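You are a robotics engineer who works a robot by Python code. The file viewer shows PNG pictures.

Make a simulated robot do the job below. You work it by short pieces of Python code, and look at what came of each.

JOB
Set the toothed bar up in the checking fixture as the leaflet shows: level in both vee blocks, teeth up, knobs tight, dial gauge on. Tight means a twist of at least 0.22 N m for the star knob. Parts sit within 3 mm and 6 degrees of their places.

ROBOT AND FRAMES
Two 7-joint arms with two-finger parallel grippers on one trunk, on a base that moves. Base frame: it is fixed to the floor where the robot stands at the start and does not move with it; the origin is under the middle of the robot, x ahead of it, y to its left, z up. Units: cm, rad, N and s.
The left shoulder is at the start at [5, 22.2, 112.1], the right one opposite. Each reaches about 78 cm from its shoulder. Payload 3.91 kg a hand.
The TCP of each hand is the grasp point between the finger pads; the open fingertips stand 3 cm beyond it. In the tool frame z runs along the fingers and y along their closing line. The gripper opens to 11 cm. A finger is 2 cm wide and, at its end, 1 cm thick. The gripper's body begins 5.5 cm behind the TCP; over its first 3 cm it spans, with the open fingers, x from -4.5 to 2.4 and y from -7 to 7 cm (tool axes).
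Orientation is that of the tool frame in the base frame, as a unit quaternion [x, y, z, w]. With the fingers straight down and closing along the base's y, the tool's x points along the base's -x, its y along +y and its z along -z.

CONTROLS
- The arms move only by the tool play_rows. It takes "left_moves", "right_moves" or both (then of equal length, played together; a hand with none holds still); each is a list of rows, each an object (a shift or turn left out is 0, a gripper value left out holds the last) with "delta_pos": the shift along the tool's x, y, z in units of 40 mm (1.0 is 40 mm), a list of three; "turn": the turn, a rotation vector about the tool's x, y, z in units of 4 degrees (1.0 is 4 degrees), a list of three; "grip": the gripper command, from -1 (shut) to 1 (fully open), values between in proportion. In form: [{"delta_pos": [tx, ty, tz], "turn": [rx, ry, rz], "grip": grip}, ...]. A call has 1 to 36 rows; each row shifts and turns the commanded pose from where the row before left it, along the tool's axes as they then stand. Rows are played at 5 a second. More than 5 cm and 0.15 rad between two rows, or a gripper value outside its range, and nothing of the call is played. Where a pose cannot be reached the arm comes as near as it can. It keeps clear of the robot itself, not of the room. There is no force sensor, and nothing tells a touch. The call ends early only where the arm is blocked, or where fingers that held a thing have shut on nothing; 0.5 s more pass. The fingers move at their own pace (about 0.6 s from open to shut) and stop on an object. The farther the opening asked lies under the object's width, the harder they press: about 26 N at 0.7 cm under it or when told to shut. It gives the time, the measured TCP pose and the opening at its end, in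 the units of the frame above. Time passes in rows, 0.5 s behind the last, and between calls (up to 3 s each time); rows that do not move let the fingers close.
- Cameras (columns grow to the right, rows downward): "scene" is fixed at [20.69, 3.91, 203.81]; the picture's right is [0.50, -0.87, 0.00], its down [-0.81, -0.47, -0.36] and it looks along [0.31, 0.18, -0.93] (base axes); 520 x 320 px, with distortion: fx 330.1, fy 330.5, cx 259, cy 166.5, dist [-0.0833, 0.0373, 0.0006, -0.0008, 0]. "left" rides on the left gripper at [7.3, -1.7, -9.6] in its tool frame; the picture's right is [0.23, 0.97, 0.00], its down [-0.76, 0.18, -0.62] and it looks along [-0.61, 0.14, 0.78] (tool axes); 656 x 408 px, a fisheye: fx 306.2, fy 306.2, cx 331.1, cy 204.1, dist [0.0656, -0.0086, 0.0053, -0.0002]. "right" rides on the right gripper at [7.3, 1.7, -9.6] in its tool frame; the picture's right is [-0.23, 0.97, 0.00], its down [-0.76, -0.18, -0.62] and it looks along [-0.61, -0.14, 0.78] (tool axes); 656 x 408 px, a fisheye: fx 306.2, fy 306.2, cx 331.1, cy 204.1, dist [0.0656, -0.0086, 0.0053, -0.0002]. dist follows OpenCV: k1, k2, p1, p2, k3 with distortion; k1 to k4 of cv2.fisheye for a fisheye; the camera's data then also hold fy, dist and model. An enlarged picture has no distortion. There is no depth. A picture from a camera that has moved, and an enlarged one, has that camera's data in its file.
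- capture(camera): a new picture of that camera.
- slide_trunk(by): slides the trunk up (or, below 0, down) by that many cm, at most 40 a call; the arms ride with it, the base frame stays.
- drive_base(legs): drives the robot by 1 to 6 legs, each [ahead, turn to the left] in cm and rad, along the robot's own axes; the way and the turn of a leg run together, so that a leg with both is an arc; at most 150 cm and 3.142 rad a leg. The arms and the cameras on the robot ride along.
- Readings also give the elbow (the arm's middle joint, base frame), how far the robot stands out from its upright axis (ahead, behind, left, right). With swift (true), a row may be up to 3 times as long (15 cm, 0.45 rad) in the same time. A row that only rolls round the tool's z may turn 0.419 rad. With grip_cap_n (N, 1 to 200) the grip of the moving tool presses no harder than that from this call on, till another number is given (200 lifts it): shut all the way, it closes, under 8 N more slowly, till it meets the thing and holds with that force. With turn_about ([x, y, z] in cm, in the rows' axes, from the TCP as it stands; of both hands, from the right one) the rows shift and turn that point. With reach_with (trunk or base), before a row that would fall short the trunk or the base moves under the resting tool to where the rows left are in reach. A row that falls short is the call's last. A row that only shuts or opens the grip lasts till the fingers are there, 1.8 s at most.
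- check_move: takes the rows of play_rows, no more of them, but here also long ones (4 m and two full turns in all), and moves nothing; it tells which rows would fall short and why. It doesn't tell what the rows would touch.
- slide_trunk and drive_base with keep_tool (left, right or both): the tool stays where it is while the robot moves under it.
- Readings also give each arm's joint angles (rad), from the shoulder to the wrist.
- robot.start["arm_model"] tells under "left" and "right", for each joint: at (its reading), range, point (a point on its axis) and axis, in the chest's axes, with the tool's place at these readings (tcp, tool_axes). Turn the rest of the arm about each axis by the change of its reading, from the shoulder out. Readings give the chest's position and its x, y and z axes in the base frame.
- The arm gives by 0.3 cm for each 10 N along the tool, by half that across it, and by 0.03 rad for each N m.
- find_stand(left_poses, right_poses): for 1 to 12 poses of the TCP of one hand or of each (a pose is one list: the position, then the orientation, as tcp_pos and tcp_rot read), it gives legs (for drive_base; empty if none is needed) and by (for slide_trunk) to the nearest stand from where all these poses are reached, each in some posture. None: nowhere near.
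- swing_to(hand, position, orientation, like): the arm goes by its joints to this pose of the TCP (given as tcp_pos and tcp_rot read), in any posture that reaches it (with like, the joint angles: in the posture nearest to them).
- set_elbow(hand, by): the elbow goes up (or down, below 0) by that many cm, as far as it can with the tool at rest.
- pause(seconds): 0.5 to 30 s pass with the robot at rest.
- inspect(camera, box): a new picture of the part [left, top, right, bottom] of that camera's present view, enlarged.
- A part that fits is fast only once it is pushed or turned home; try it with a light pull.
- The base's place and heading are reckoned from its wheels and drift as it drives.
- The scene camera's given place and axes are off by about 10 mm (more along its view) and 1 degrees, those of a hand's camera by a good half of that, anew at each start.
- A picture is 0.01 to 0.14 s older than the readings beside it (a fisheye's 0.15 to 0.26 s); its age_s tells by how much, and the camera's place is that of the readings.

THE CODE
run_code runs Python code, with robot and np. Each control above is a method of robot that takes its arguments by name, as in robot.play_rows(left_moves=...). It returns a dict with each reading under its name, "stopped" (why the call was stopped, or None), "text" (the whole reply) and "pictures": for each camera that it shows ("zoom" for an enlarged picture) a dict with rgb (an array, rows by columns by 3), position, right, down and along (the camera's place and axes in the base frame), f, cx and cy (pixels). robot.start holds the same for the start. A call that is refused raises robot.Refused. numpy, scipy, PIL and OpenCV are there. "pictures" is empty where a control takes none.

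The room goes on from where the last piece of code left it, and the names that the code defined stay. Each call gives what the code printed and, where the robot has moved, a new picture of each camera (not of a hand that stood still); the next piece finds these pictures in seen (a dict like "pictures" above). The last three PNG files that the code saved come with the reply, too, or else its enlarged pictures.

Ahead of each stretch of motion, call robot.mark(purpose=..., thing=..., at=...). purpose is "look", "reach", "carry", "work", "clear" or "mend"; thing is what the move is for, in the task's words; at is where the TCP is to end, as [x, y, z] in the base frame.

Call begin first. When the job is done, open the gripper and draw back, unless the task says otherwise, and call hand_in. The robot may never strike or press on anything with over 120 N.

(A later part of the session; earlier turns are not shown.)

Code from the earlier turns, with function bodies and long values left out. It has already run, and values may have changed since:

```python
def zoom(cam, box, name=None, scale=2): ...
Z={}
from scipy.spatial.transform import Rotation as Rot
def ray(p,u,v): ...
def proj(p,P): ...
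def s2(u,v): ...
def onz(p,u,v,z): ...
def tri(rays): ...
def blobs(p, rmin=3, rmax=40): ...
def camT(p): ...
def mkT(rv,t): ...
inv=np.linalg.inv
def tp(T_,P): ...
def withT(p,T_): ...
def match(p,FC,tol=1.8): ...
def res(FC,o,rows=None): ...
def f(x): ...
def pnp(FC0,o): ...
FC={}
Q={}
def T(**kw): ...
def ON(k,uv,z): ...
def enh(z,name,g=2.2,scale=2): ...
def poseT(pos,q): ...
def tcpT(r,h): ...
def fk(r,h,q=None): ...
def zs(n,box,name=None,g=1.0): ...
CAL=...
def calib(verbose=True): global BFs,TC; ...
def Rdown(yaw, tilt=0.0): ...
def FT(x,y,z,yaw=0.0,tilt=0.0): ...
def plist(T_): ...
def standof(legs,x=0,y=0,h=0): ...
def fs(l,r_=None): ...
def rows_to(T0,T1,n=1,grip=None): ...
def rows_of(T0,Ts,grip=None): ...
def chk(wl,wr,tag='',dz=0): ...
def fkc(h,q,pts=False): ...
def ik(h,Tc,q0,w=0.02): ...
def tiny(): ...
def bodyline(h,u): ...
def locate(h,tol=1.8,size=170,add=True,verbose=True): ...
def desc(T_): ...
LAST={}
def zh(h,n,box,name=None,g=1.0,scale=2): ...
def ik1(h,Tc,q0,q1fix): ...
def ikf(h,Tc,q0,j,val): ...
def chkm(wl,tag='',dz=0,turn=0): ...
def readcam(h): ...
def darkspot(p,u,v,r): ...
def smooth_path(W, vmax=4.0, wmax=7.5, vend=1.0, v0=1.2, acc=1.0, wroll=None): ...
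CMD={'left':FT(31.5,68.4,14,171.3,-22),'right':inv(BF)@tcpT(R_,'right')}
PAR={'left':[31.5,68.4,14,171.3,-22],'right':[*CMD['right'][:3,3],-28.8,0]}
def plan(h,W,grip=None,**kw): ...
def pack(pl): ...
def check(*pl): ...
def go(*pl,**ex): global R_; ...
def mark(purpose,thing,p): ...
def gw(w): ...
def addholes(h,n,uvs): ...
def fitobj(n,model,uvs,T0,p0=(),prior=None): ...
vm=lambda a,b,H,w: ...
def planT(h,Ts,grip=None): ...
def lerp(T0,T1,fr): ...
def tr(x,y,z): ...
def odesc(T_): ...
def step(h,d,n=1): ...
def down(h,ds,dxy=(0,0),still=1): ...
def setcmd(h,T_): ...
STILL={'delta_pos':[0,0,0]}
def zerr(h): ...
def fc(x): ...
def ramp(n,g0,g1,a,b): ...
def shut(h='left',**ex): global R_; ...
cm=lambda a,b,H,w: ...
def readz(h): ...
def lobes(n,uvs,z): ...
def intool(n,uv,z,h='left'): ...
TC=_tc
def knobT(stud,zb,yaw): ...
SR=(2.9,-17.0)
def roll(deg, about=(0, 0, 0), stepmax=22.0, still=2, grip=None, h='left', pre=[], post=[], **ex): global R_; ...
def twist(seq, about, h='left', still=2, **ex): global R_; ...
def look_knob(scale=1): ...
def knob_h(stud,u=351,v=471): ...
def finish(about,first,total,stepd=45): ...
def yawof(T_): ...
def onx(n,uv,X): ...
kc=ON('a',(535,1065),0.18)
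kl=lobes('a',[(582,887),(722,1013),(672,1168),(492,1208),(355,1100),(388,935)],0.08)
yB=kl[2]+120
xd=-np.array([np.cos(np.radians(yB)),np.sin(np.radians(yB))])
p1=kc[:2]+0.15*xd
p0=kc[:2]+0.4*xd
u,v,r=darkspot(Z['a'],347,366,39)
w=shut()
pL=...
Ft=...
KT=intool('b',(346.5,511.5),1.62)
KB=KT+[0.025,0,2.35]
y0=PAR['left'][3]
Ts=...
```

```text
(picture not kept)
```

```python
R_=robot.drive_base(legs=[[0,-0.055]],keep_tool='left'); print(R_['stopped'],R_['time_s'],R_['robot x, y, heading'],R_['left_joint angles'],R_['left_gripper_width'],R_['trunk travel left (down, up)'])
Ft=locate('left',size=140,add=False); setcmd('left',Ft); print(tp(Ft,KB))
T1=knobT(SR,7.8,PAR['left'][3])
go(planT('left',lerp(CMD['left'],T1,[0.6,1,1,1])))
Ft=locate('left',size=140,add=False); print(tp(Ft,KB))
STAND=4; CAL.append(dict(h='left',BT=LAST['left']['BT'],FC=FC['left'],stand=4)); _tc=dict(TC); calib(False); TC=_tc; BF=BFs[STAND]
zh('left','b',[255,80,395,220],'a2.png',2.5,1); print(darkspot(Z['b'],347,512,38))
```

```text
None 160.2 [14.93, 13.29, -0.308] [1.756, -0.286, -1.59, 0.777, -1.396, 1.644, 2.85] 3.23 [-36.1, 12.1]
left holes 6 rms 0.07 TCP (3.11 -16.92 12.55 yaw -109.96 tilt 0.11 roll 0.09) vs reading [0.22  0.211 0.016] [-0.144  0.062  0.049]
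left (3.11 -16.92 12.55 yaw -109.96 tilt 0.11 roll 0.09) 250.04012704026215
[  3.042 -17.172   8.582]
t 161.0 stopped: None trunk [-36.1, 12.1]
left cmd (2.97 -16.76 11.77 yaw -109.96 tilt -0.00 roll 0.00) read (2.92 -16.82 11.63 yaw -109.90 tilt 0.08 roll 0.08) w 3.23 q [1.742, -0.274, -1.597, 0.808, -1.401, 1.63, 2.868]
left holes 5 rms 0.11 TCP (2.97 -16.81 11.77 yaw -109.90 tilt -0.04 roll 0.08) vs reading [0.199 0.077 0.099] [-0.031 -0.047  0.094]
[  2.911 -17.049   7.801]
(np.float64(346.3010411951109), np.float64(510.902444545043), np.float64(37.50057435773467))
at 161 s; pictures: scene, right, left, a2.png
```

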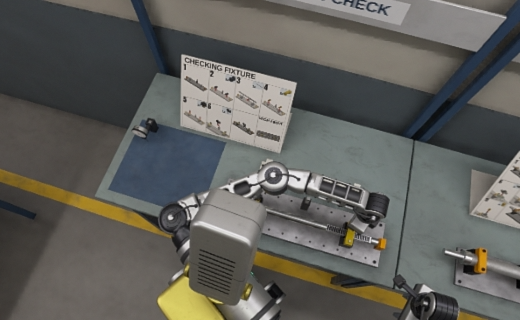

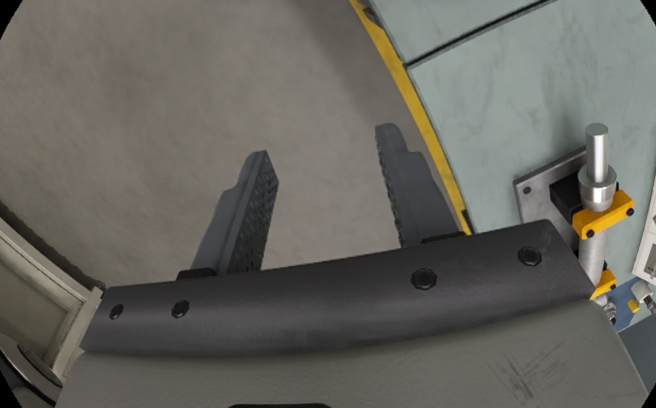

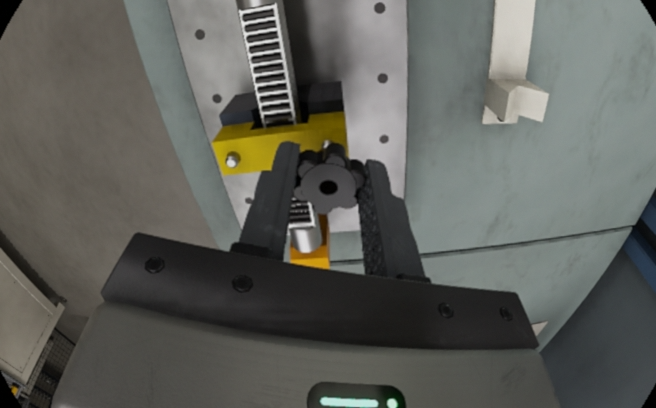

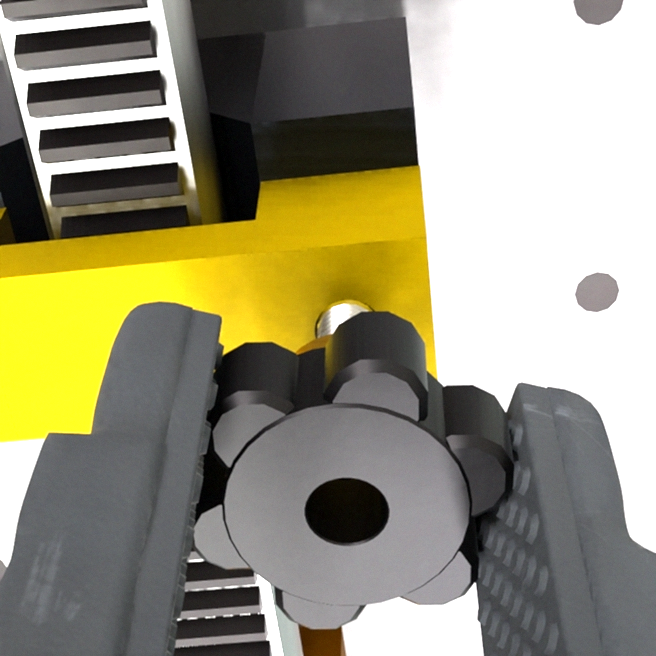

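```python
go(down('left',[0.15,0.3,0.3,0.3,0.23],dxy=(0,0.05),still=2))
Ft=look_knob(); print(tp(Ft,KB)); knob_h(SR,347,466)
```

```text
t 162.5 stopped: None trunk [-36.1, 12.1]
left cmd (2.97 -16.71 10.49 yaw -109.96 tilt -0.00 roll 0.00) read (3.06 -16.73 10.76 yaw -109.87 tilt 0.15 roll 0.17) w 3.23 q [1.723, -0.267, -1.607, 0.826, -1.41, 1.609, 2.875]
left holes 5 rms 0.07 TCP (2.97 -16.74 10.73 yaw -109.89 tilt 0.14 roll 0.04) vs reading [-0.043 -0.038 -0.044] [ 0.036 -0.043  0.105]
[  2.897 -16.992   6.757]
hole 346.8 463.7 38.0 knob bottom z 6.754 [0.0, 0.0]
at 163 s; pictures: scene, left, a2.png
```

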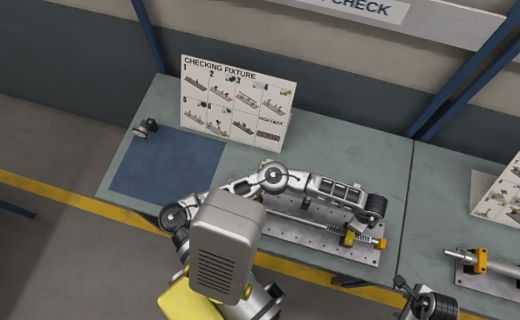

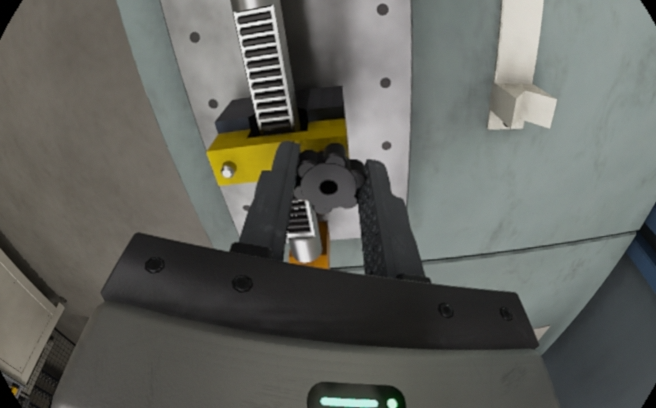

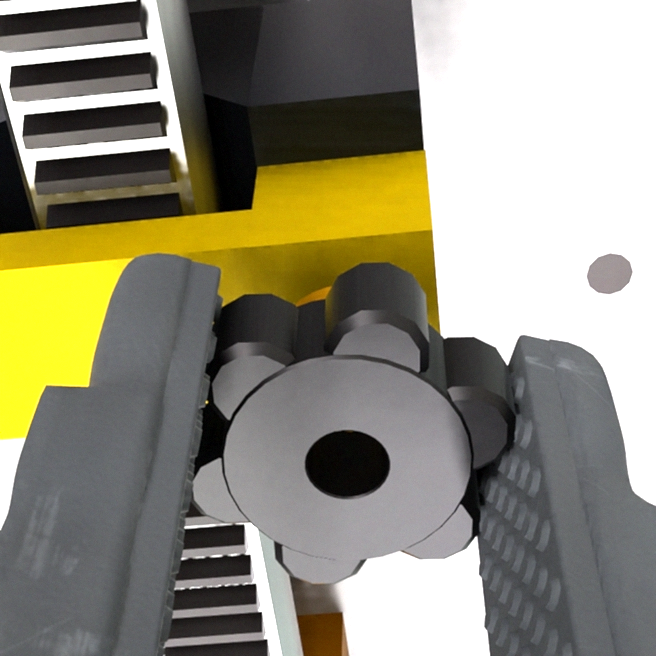

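```python
mark('work','star knob',[2.9,-17,10])
twist([('roll',330,0.0,22)],(-0.255,0.018,0),grip_cap_n=13)
Ft=look_knob(); zb=knob_h(SR,347,466); print(tp(inv(Ft),[2.9,-17,8.5]))
```

```text
t 166.1 stopped None w 3.25 q7 -2.878
cmd (2.84 -16.71 10.49 yaw -79.96 tilt -0.00 roll 0.00) read (3.04 -16.77 10.67 yaw -79.94 tilt 0.10 roll 0.06)
left holes 4 rms 0.10 TCP (2.82 -16.74 10.61 yaw -79.66 tilt 0.07 roll 0.14) vs reading [-0.076 -0.088 -0.062] [-0.11  -0.093  0.415]
hole 347.2 464.1 37.8 knob bottom z 6.628 [0.0, 0.0]
[-0.272  0.027  2.11 ]
at 166 s; pictures: scene, left, a2.png
```

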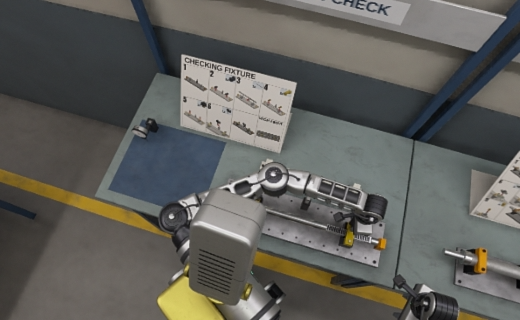

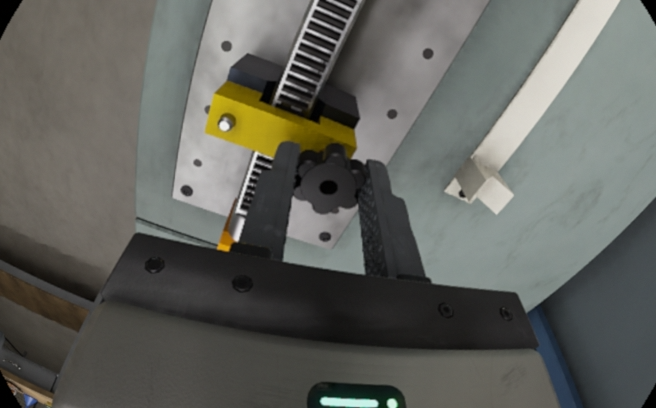

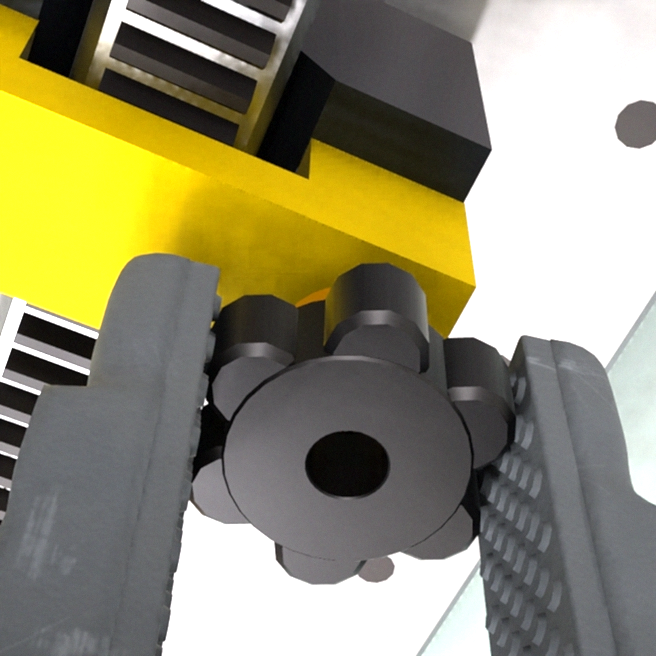

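```python
k=np.array([-0.25,0.018]); Rm=Rot.from_rotvec([0,0,np.radians(-300)]).as_matrix()[:2,:2]; a=np.linalg.solve(np.eye(2)-Rm,k)
A0=(0,0,0)
for i in range(3):
    ok=twist([('grip',gw(5.5 if i==0 else 5),1),('roll',-300,0.15 if i==0 else 0,23.5)],(a[0],a[1],0) if i==0 else A0,still=0)
    ok=ok and twist([('grip',-1,1),('roll',300,0.104,22)],A0,still=1)
    Ft=look_knob(); uv=proj(Q['b'],[2.9,-17,6.52-0.104*i+2.35])[0]; zb=knob_h(SR,*uv)
    if not ok or R_['left_gripper_width']>3.35: break
```

```text
t 169.8 stopped None w 5.46 q7 2.351
cmd (2.90 -16.95 10.34 yaw -139.96 tilt -0.00 roll 0.00) read (2.95 -16.93 10.28 yaw -139.61 tilt 0.10 roll -0.05)
t 174.0 stopped None w 3.27 q7 -2.885
cmd (2.90 -16.95 10.24 yaw -79.96 tilt 0.00 roll 0.00) read (2.90 -16.98 10.32 yaw -79.88 tilt 0.10 roll 0.06)
left holes 4 rms 0.01 TCP (2.87 -16.97 10.27 yaw -78.02 tilt 0.19 roll 0.07) vs reading [-0.197  0.107  0.018] [-0.176  0.074  1.896]
hole 352.6 457.7 38.6 knob bottom z 6.503 [0.0, 0.0]
t 177.5 stopped None w 4.98 q7 2.346
cmd (2.90 -16.95 10.24 yaw -139.96 tilt -0.00 roll 0.00) read (2.94 -16.92 10.12 yaw -139.61 tilt -0.05 roll 0.15)
t 181.8 stopped None w 3.28 q7 -2.883
cmd (2.90 -16.95 10.13 yaw -79.96 tilt 0.00 roll 0.00) read (3.00 -16.87 10.09 yaw -79.63 tilt 0.03 roll 0.16)
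left holes 4 rms 0.05 TCP (2.86 -17.00 10.11 yaw -76.15 tilt 0.10 roll 0.19) vs reading [-0.238 -0.02   0.092] [-0.082 -0.126  3.553]
hole 353.1 459.5 38.7 knob bottom z 6.405 [0.01, 0.01]
t 185.2 stopped None w 5.0 q7 2.347
cmd (2.90 -16.95 10.13 yaw -139.96 tilt -0.00 roll 0.00) read (2.94 -16.90 10.04 yaw -139.51 tilt -0.10 roll 0.05)
t 189.5 stopped None w 3.28 q7 -2.889
cmd (2.90 -16.95 10.03 yaw -79.96 tilt 0.00 roll 0.00) read (3.02 -16.76 9.93 yaw -80.20 tilt 0.06 roll -0.10)
left holes 4 rms 0.09 TCP (2.87 -16.97 9.96 yaw -77.22 tilt 0.02 roll 0.04) vs reading [-0.085  0.101 -0.066] [-0.158 -0.136  3.002]
hole 352.2 464.6 38.8 knob bottom z 6.304 [0.0, 0.0]
at 189 s; pictures: scene, left, a2.png
```

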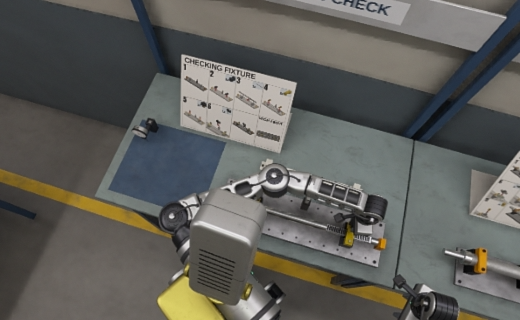

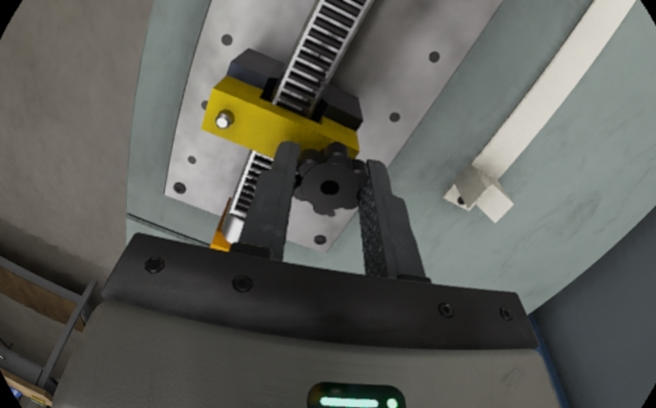

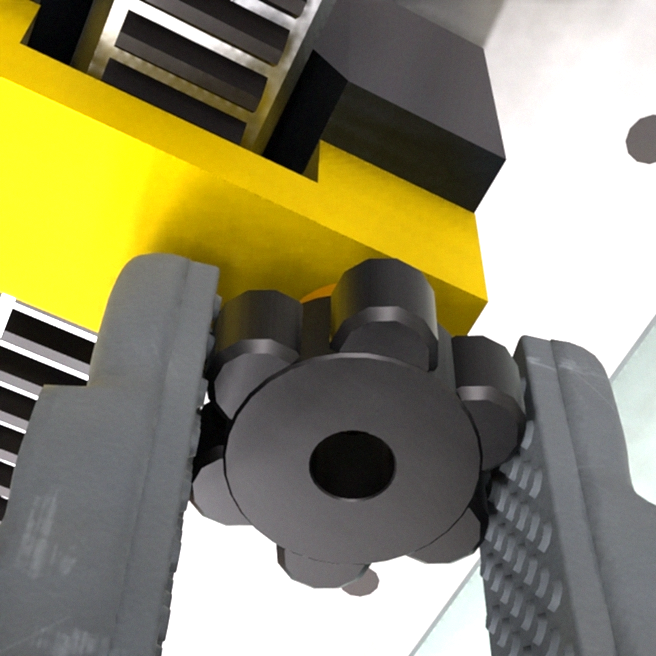

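```python
if twist([('grip',gw(5),1),('roll',-300,0,23.5)],A0,still=0,grip_cap_n=19):
    dn=finish(A0,170,300,stepd=18); print(dn)
Ft=look_knob(); uv=proj(Q['b'],[2.9,-17,6.25+2.35])[0]; zb=knob_h(SR,*uv)
```

```text
t 193.0 stopped None w 4.98 q7 2.347
cmd (2.90 -16.95 10.03 yaw -139.96 tilt -0.00 roll 0.00) read (2.96 -16.88 10.02 yaw -139.66 tilt 0.26 roll -0.00)
t 195.8 stopped None w 3.24 q7 -0.614
cmd (2.90 -16.95 9.97 yaw 50.04 tilt -0.00 roll 0.00) read (3.04 -16.87 9.99 yaw 50.14 tilt 0.26 roll -0.03)
t 196.7 stopped None w 3.24 q7 -0.935
cmd (2.90 -16.95 9.96 yaw 32.04 tilt -0.00 roll 0.00) read (3.06 -16.89 9.98 yaw 31.98 tilt 0.11 roll -0.04)
t 197.5 stopped None w 3.24 q7 -1.248
cmd (2.90 -16.95 9.96 yaw 14.04 tilt -0.00 roll 0.00) read (3.07 -16.91 9.98 yaw 14.07 tilt 0.22 roll -0.06)
t 198.2 stopped None w 3.28 q7 -1.553
cmd (2.90 -16.95 9.95 yaw -3.96 tilt -0.00 roll 0.00) read (3.08 -16.92 9.90 yaw -3.50 tilt 0.24 roll 0.09)
t 199.1 stopped None w 3.37 q7 -1.864
cmd (2.90 -16.95 9.94 yaw -21.96 tilt -0.00 roll 0.00) read (3.03 -16.88 9.80 yaw -21.39 tilt 0.11 roll 0.12)
242
left holes 8 rms 0.13 TCP (2.76 -16.98 9.87 yaw -21.49 tilt 0.12 roll 0.16) vs reading [-0.196 -0.059  0.046] [-0.025 -0.102  0.153]
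hole 350.7 472.8 38.5 knob bottom z 6.234 [0.0, 0.0]
at 199 s; pictures: scene, left, a2.png
```

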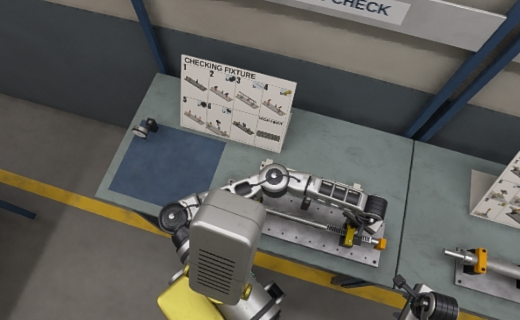

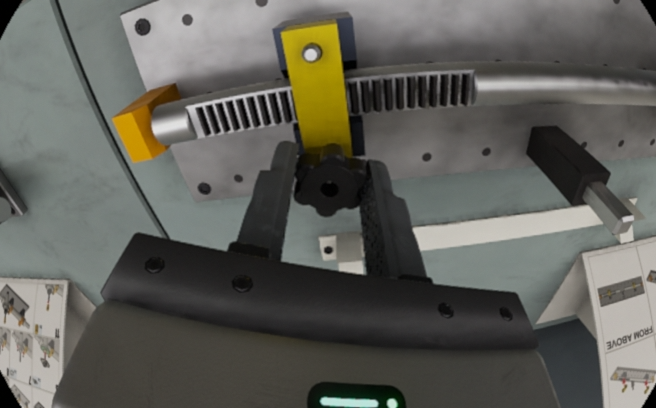

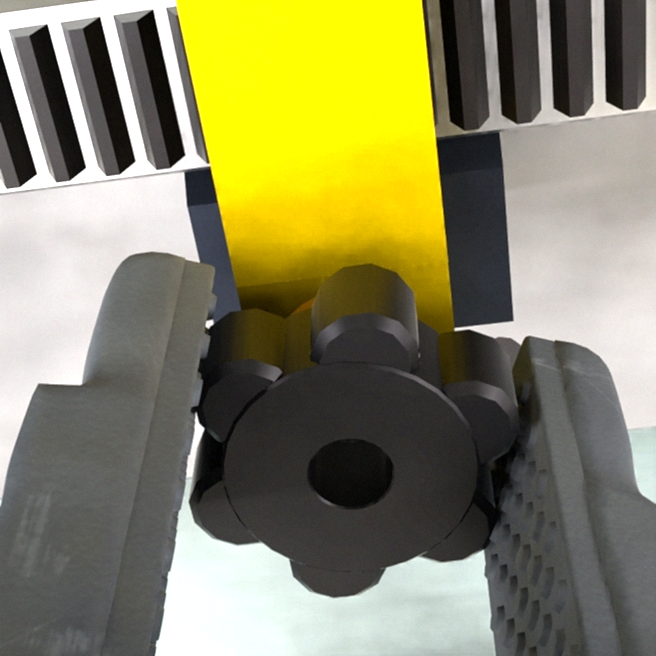

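```python
twist([('roll',6,0,3)],A0,still=2)
Fa=locate('left',size=140,add=False); qa=R_['left_joint angles']; zh('left','b',[255,90,395,230],'a1.png',2.5,1)
twist([('grip',gw(5.5),1)],A0,still=1)
Fb=locate('left',size=140)
print('spring-back deg',yawof(Fa)-yawof(Fb),'Nm',np.radians(yawof(Fa)-yawof(Fb))/0.03,qa,R_['left_joint angles'])
zh('left','end',[105,60,245,200],'a2.png',1.2,1)
zs('gauge2',[118,105,184,145],'a3.png',1.5)
```

```text
t 200.0 stopped None w 3.49 q7 -1.97
cmd (2.90 -16.95 9.94 yaw -27.96 tilt -0.00 roll 0.00) read (2.98 -16.92 9.83 yaw -27.14 tilt -0.24 roll 0.09)
left holes 11 rms 0.14 TCP (2.82 -16.99 9.88 yaw -27.24 tilt -0.25 roll 0.04) vs reading [-0.212  0.046 -0.065] [ 0.006 -0.107  0.022]
t 200.8 stopped None w 5.46 q7 -1.979
cmd (2.90 -16.95 9.94 yaw -27.96 tilt -0.00 roll 0.00) read (3.10 -16.94 9.86 yaw -27.83 tilt -0.24 roll 0.09)
left holes 9 rms 0.09 TCP (2.72 -17.03 9.88 yaw -27.86 tilt -0.25 roll 0.02) vs reading [-0.131 -0.052  0.032] [-0.052 -0.095 -0.067]
spring-back deg 0.6228015363171409 Nm 0.3623312465071049 [1.67, -0.279, -1.538, 0.806, -1.503, 1.642, -1.97] [1.67, -0.281, -1.538, 0.806, -1.503, 1.642, -1.979]
at 201 s; pictures: scene, left, a1.png, a2.png, a3.png
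```

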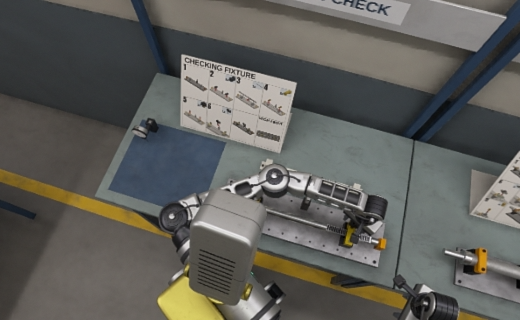

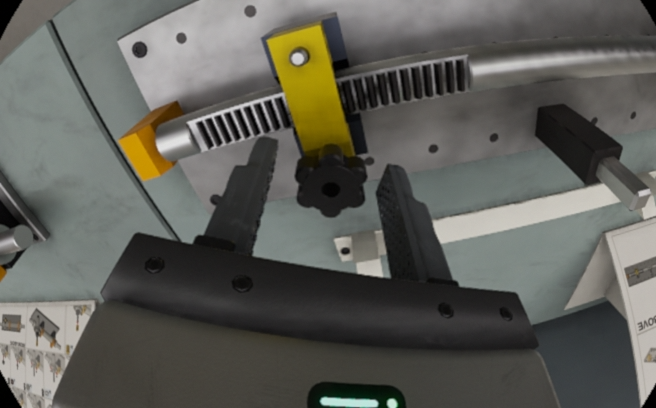

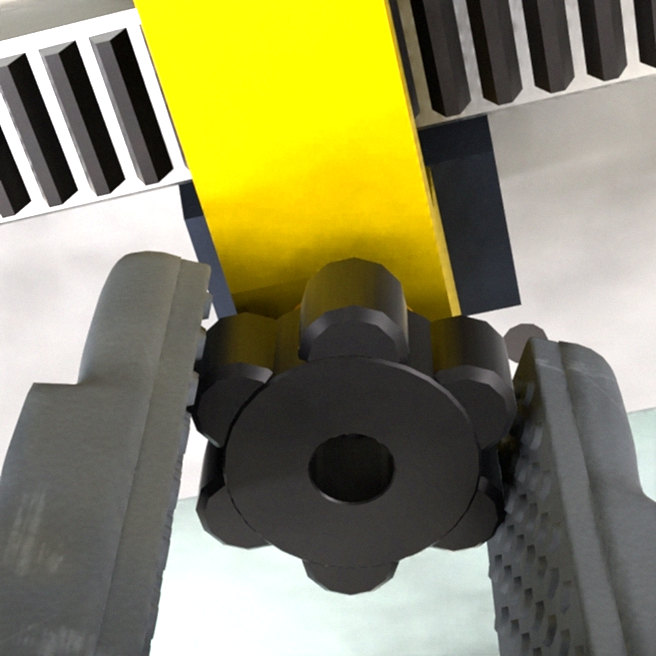

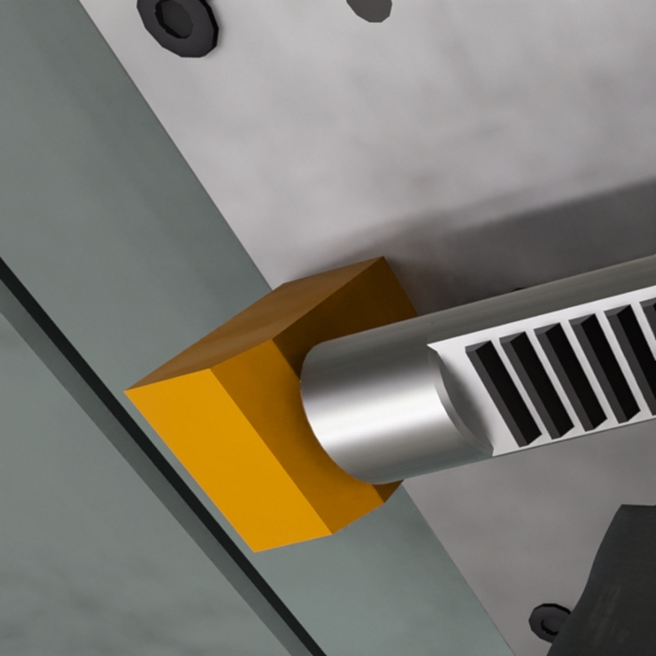

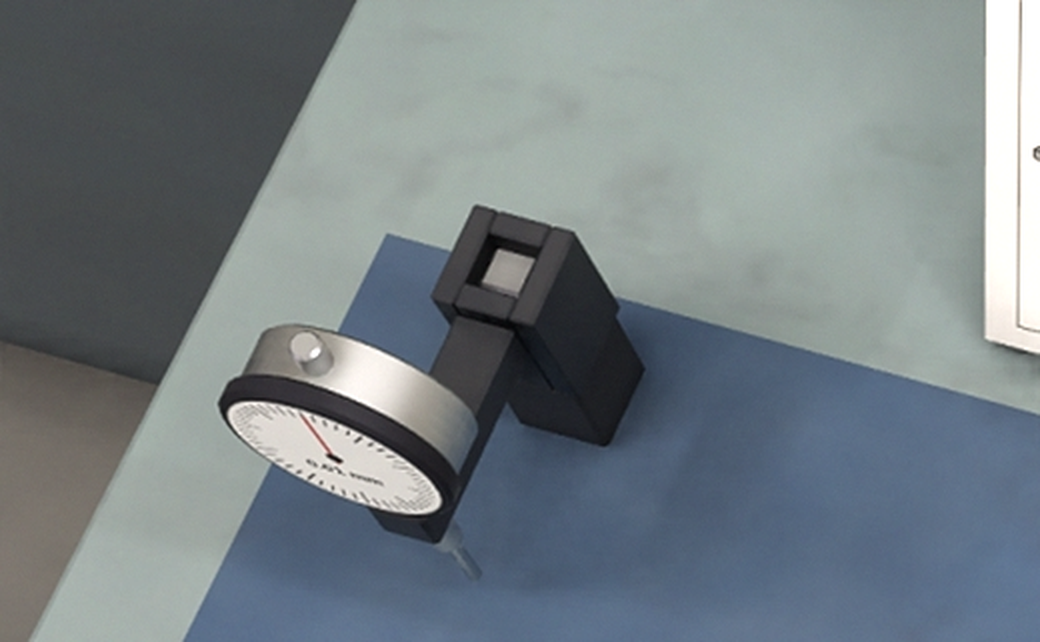

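```python
print('flat corners',onz(Q['end'],428,345,4.75),onz(Q['end'],494,456,4.75))
_tc=dict(TC); calib(False); TC=_tc; BF=BFs[STAND]
pL=plan('left',[(3.2,-16.5,14.5,-24),(9,0,17,25),(18,35,15.5,115),(21,60,13.5,174),(20.6,65.7,9.8,180)],vend=0.8,acc=0.9,wmax=8.2)
pL['rows']+=[STILL]*2
print(np.round(pL['P'][::3],1))
if check(pL):
    mark('reach','dial gauge',[20.35,65.85,5.3]); go(pL,grip_cap_n=200)
    Ft=readcam('left'); print(desc(Ft))
    zh('left','a',[245,50,415,220],'a1.png',2.5,2)
```

```text
flat corners [ -1.035 -24.466   4.75 ] [  0.996 -24.459   4.75 ]
[[  2.9 -16.9  11.1 -27.3   0. ]
 [  4.2 -14.2  15.7 -14.8   0. ]
 [  7.2  -5.6  16.8   9.7   0. ]
 [ 10.    3.4  17.   34.3   0. ]
 [ 12.8  12.6  16.7  58.8   0. ]
 [ 15.4  22.2  16.2  83.3   0. ]
 [ 17.5  32.1  15.7 107.9   0. ]
 [ 19.1  41.7  15.2 132.4   0. ]
 [ 20.5  51.1  14.6 156.9   0. ]
 [ 21.   61.4  13.  175.8   0. ]
 [ 20.7  65.1  10.3 179.5   0. ]]
34 rows: every row is in reach
t 207.7 stopped: None trunk [-36.1, 12.1]
left cmd (20.60 65.70 9.80 yaw 180.00 tilt -0.00 roll 0.00) read (20.39 65.67 9.73 yaw -179.64 tilt 0.01 roll 0.11) w 5.46 q [1.48, 1.963, -1.37, 1.414, -1.552, 1.693, 0.017]
(20.36 65.76 9.62 yaw -179.85 tilt 0.06 roll 0.17)
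at 208 s; pictures: scene, left, a1.png
```

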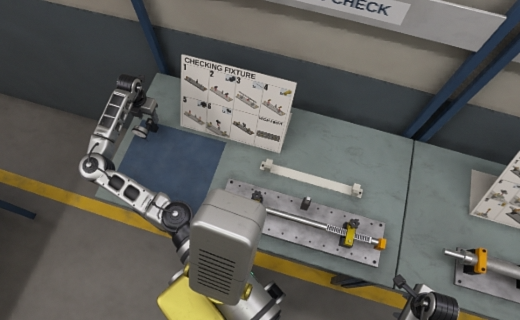

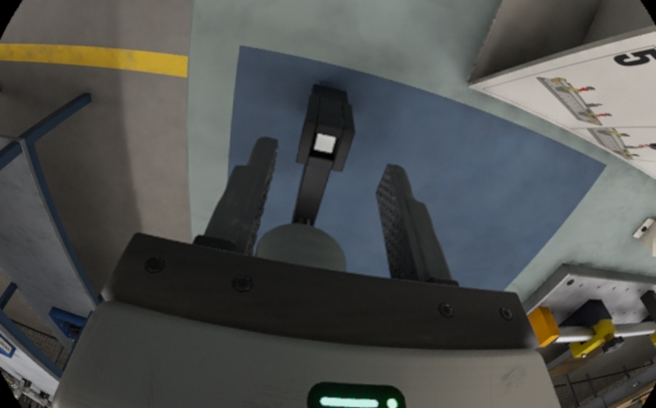

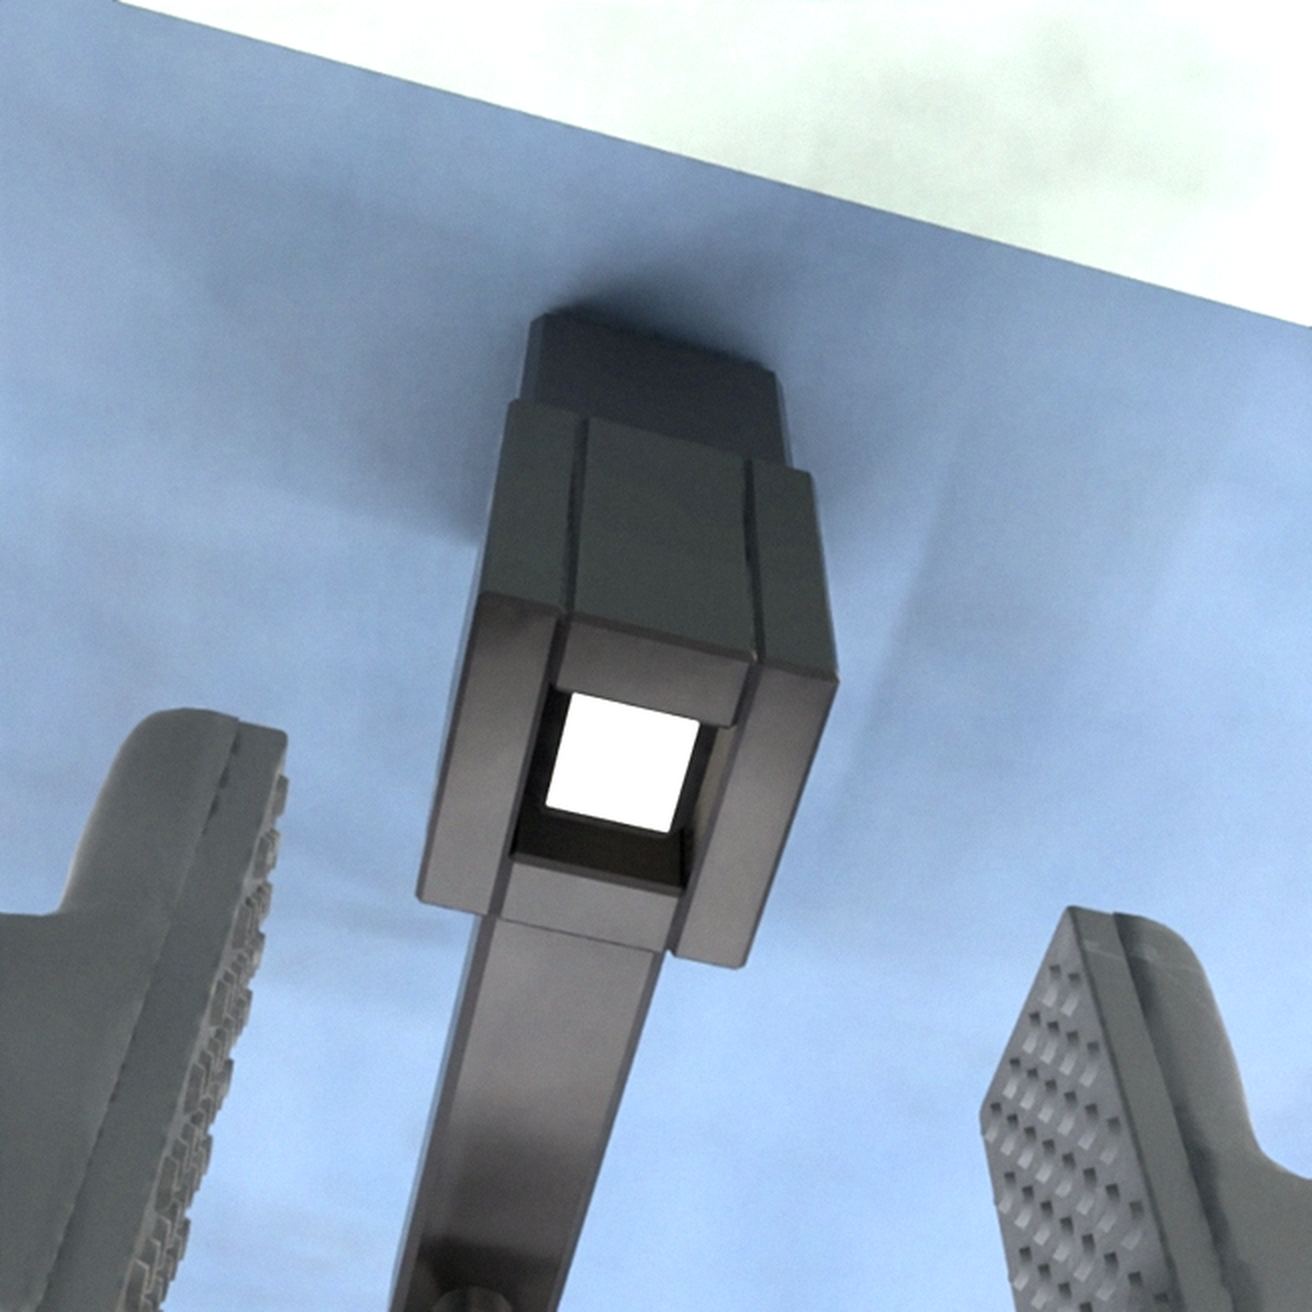

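```python
for z in (4.8,5.0,5.2):
    P=np.array([ON('a',uv,z) for uv in [(477,592),(840,677),(743,970),(415,899)]]); print(z,P.mean(0),np.linalg.norm(P-np.roll(P,1,0),axis=1))
for z in (1.0,1.2): print(ON('a',(509,400),z),ON('a',(811,473),z))
print('base',ON('a',(546,313),-2.2),ON('a',(772,369),-2.2),'peg',ON('a',(622,762),4.6))
P=np.array([ON('a',uv,5.0) for uv in [(477,592),(840,677),(743,970),(415,899)]]); c=P.mean(0); d=P[0]+P[1]-P[2]-P[3]; ang=np.degrees(np.arctan2(d[1],d[0])); print(ang)
setcmd('left',Ft)
pL=plan('left',[(c[0]+0.05,c[1],8,180+ang),(c[0]+0.05,c[1],5.5,180+ang)],vend=0.6,v0=0.8,acc=0.5); pL['rows']+=[STILL]*2
go(pL); Ft=readcam('left'); print(desc(Ft))
zh('left','a',[245,80,415,250],'a1.png',2.5,2)
```

```text
4.8 [20.459 66.072  4.8  ] [2.673 2.772 2.69  2.749]
5.0 [20.564 66.094  5.   ] [2.638 2.735 2.654 2.712]
5.2 [20.669 66.116  5.2  ] [2.602 2.699 2.618 2.676]
[21.918 67.453  1.   ] [21.938 64.734  1.   ]
[21.987 67.456  1.2  ] [22.006 64.766  1.2  ]
base [21.747 67.224 -2.2  ] [21.764 64.908 -2.2  ] peg [20.616 66.088  4.6  ]
-0.12430316177235186
left (20.36 65.76 9.62 yaw -179.85 tilt 0.06 roll 0.17) 180.15169000207672
t 209.2 stopped: None trunk [-36.1, 12.1]
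left cmd (20.61 66.09 5.50 yaw 179.88 tilt -0.00 roll 0.00) read (20.67 66.13 5.66 yaw -179.99 tilt -0.26 roll -0.20) w 5.46 q [1.503, 1.965, -1.517, 1.412, -1.548, 1.564, 0.007]
(20.52 66.14 5.71 yaw 179.87 tilt -0.26 roll -0.24)
at 209 s; pictures: scene, left, a1.png
```

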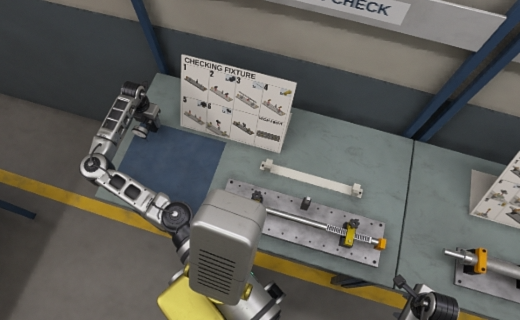

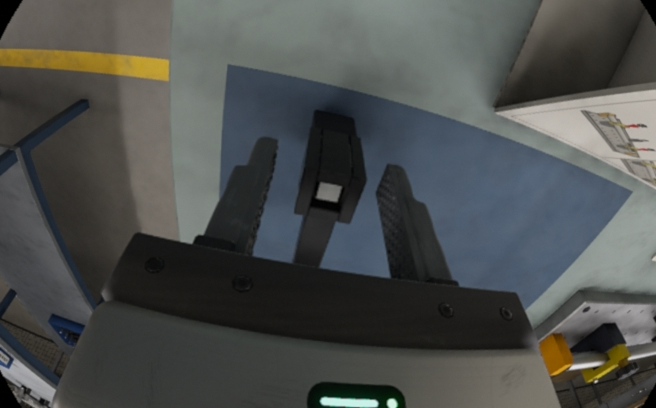

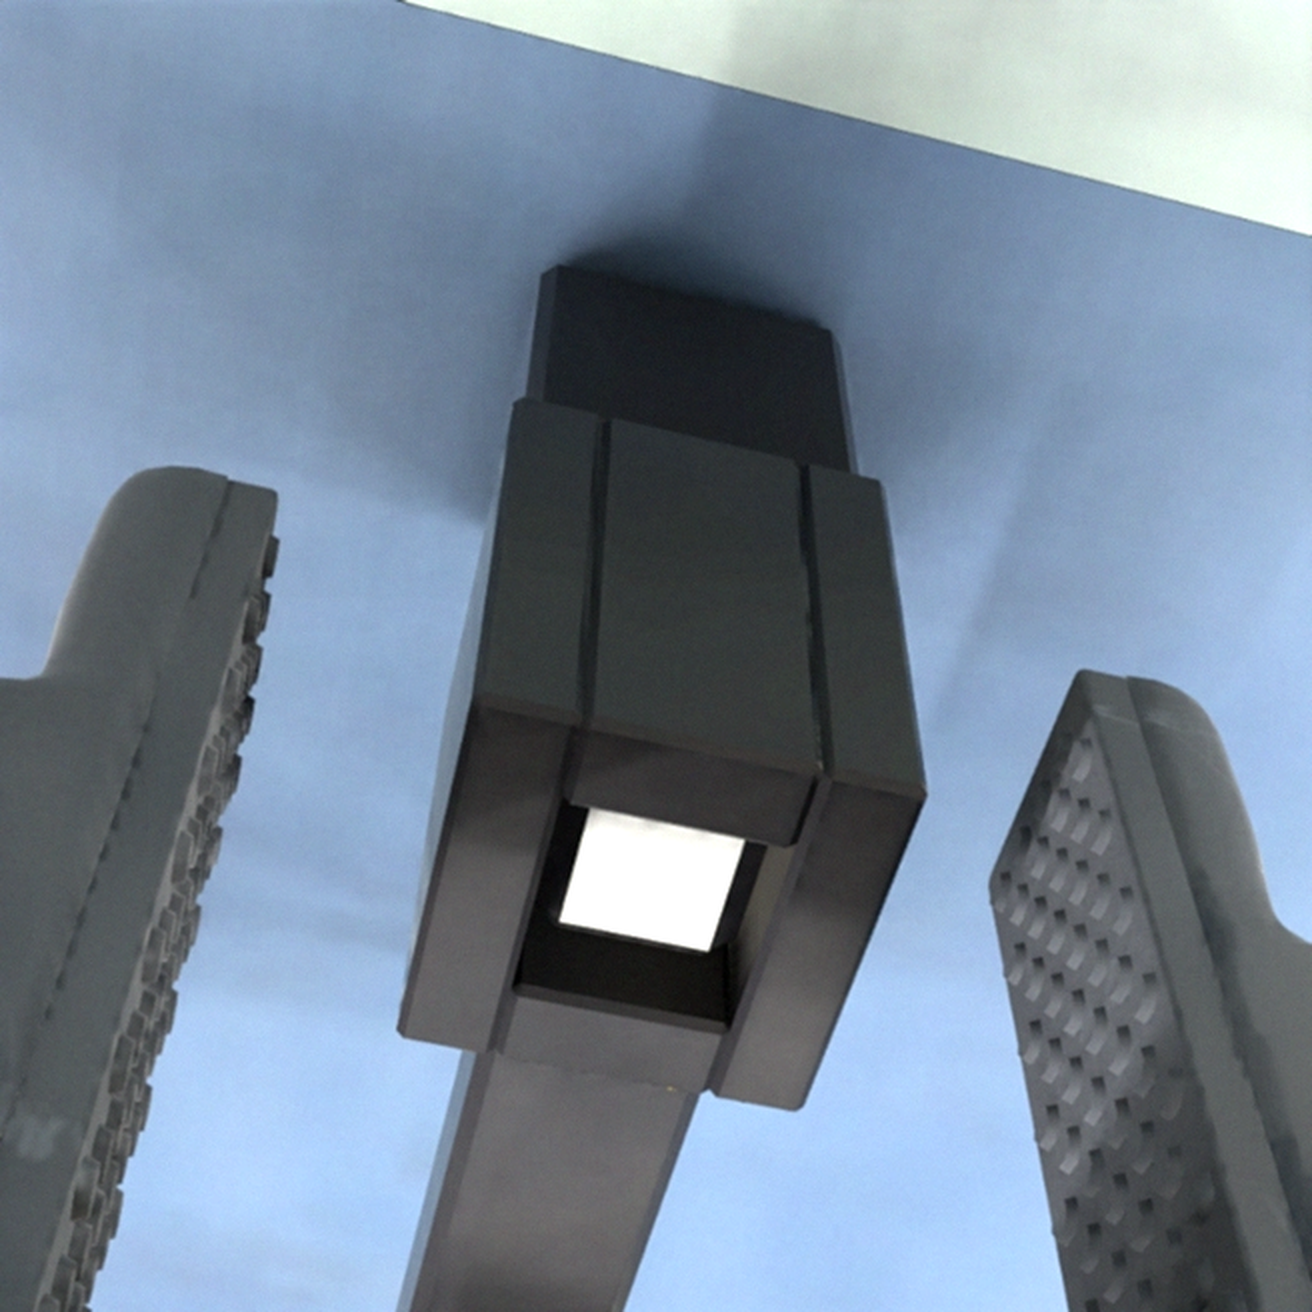

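```python
P=np.array([ON('a',uv,5.0) for uv in [(470,702),(928,792),(803,1113),(396,1036)]]); ct=tp(inv(Ft),P.mean(0)); print(ct)
if abs(ct[1])<0.15:
    w=shut()
    x0,y0,z0,yw=PAR['left'][:4]
    pL=plan('left',[(x0,y0,8,yw),(x0,y0,10.6,yw),(19.5,57,16,180),(14,26,18,180),(6.7,2.5,17.5,180),(6.35,0.15,15.9,180)],vend=0.6,acc=0.6,v0=0.5); pL['rows']+=[STILL]*2
    print(np.round(pL['P'][:8],2))
    if 2.3<w<2.9 and check(pL):
        mark('carry','dial gauge',[6.15,0,11.4]); go(pL)
        Ft=locate('left',size=140)
        zh('left','a',[245,60,415,230],'a1.png',2.5,2)
```

```text
[-0.185  0.017  0.711]
width 2.73 None
[[ 20.61  66.09   6.   179.88   0.  ]
 [ 20.61  66.09   6.91 179.88   0.  ]
 [ 20.61  66.09   8.3  179.88   0.  ]
 [ 20.61  66.09  10.2  179.88   0.  ]
 [ 20.51  65.22  12.36 179.89   0.  ]
 [ 20.23  62.83  14.04 179.94   0.  ]
 [ 19.84  59.62  15.37 179.98   0.  ]
 [ 19.33  55.77  16.17 180.     0.  ]]
29 rows: every row is in reach
t 216.1 stopped: None trunk [-36.1, 12.1]
left cmd (6.35 0.15 15.90 yaw 180.00 tilt -0.00 roll 0.00) read (6.46 -0.02 15.76 yaw -179.99 tilt -0.14 roll -0.21) w 2.73 q [1.787, 0.358, -1.482, 1.649, -1.353, 1.723, 1.876]
left holes 13 rms 0.10 TCP (6.52 -0.03 15.84 yaw -179.90 tilt -0.09 roll -0.34) vs reading [0.065 0.007 0.009] [0.029 0.028 0.183]
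at 216 s; pictures: scene, left, a1.png
```

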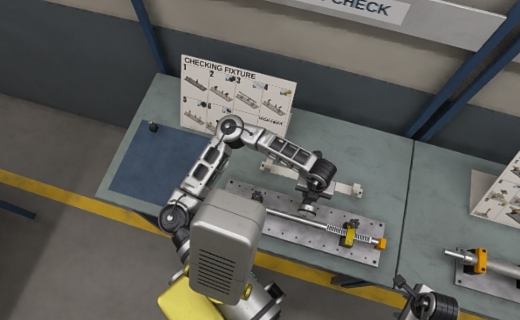

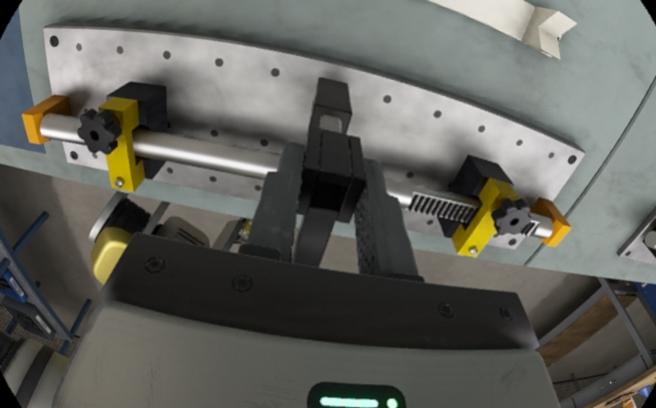

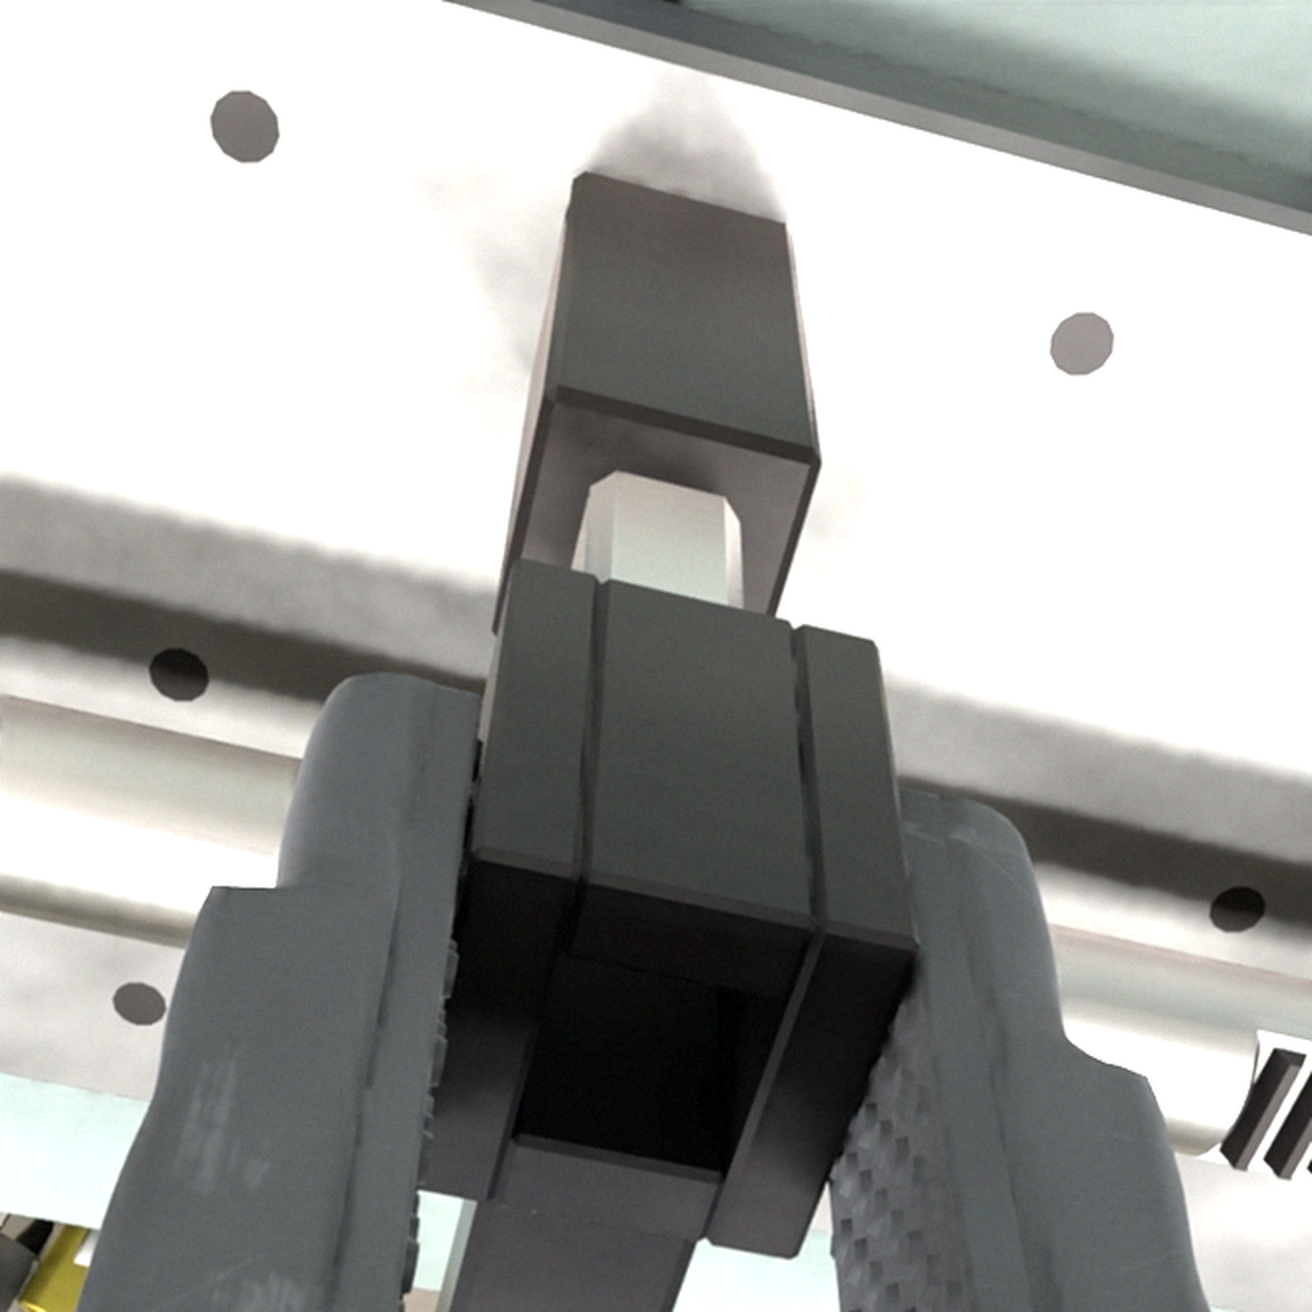

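```python
Z['old']=zoom('left',[245,80,415,250]); tiny()
Fold=FT(20.52,66.14,5.68,179.87,-0.26); Q['old']=withT(Z['old'],Fold@TC['left'])
pb=(ON('old',(557,265),-2.2)+ON('old',(831,331),-2.2))/2; pf=(ON('a',(583,171),0)+ON('a',(784,223),0))/2; print('far faces',pb,pf)
pc=pb-[pf[0]-6.15,0,0]; print('parked post axis in tool',tp(inv(Fold),[pc[0],pc[1],1.0]))
uvs=[(512,560),(877,642),(468,855),(920,946),(797,1261),(491,1201),(706,1239),(603,579),(797,623),(580,874),(818,922)]
for a in (1.33,1.35,1.37):
    sm=lambda H,b:[(a,a,0),(a,-a,0),(a,a,H),(a,-a,H),(-a,-a,H),(-a,b,H),(-a,-b,H),(a,b,0),(a,-b,0),(a,b,H),(a,-b,H)]
    FO=fitobj('a',sm,uvs,tr(6.3,0,11.2),(4,0.75),prior=lambda x:x[:2]/0.004); print('   in tool',tp(inv(Ft),FO[:3,3]))
```

```text
far faces [21.542 66.052 -2.2  ] [7.465 0.01  0.   ]
parked post axis in tool [-0.314  0.088  4.679]
obj pos [ 6.647  0.03  11.647] rot deg [ 0.051 -1.478  0.444] par [3.741 0.714] res [ 1.8 -0.1  0.6 -0.   2.8 -1.7 -0.7 -1.2 -0.6 -0.   1.4  2.2  0.   2.7 -0.9  0.1 -0.7  0.1 -0.5 -0.3 -0.1  0.4  0.2 -6.5]
   in tool [ 0.121 -0.031  4.191]
obj pos [ 6.529  0.003 11.43 ] rot deg [ 0.051 -1.478  0.444] par [3.797 0.724] res [ 1.8 -0.1  0.6 -0.   2.8 -1.7 -0.7 -1.2 -0.6 -0.   1.4  2.2  0.   2.7 -0.9  0.1 -0.7  0.1 -0.5 -0.3 -0.1  0.4  0.2 -6.5]
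   in tool [ 0.003 -0.003  4.408]
obj pos [ 6.411 -0.024 11.213] rot deg [ 0.051 -1.478  0.444] par [3.854 0.735] res [ 1.8 -0.1  0.6 -0.   2.8 -1.7 -0.7 -1.2 -0.6 -0.   1.4  2.2  0.   2.7 -0.9  0.1 -0.7  0.1 -0.5 -0.3 -0.1  0.4  0.2 -6.5]
   in tool [-0.115  0.025  4.624]
at 216 s; pictures: t.png
```

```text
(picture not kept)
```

```python
zh('left','a2',[245,80,415,250],'a1.png',4.0,2)
zs('gs',[280,178,340,222],'a2.png',1.5)
```

```text
at 216 s; pictures: a1.png, a2.png
```

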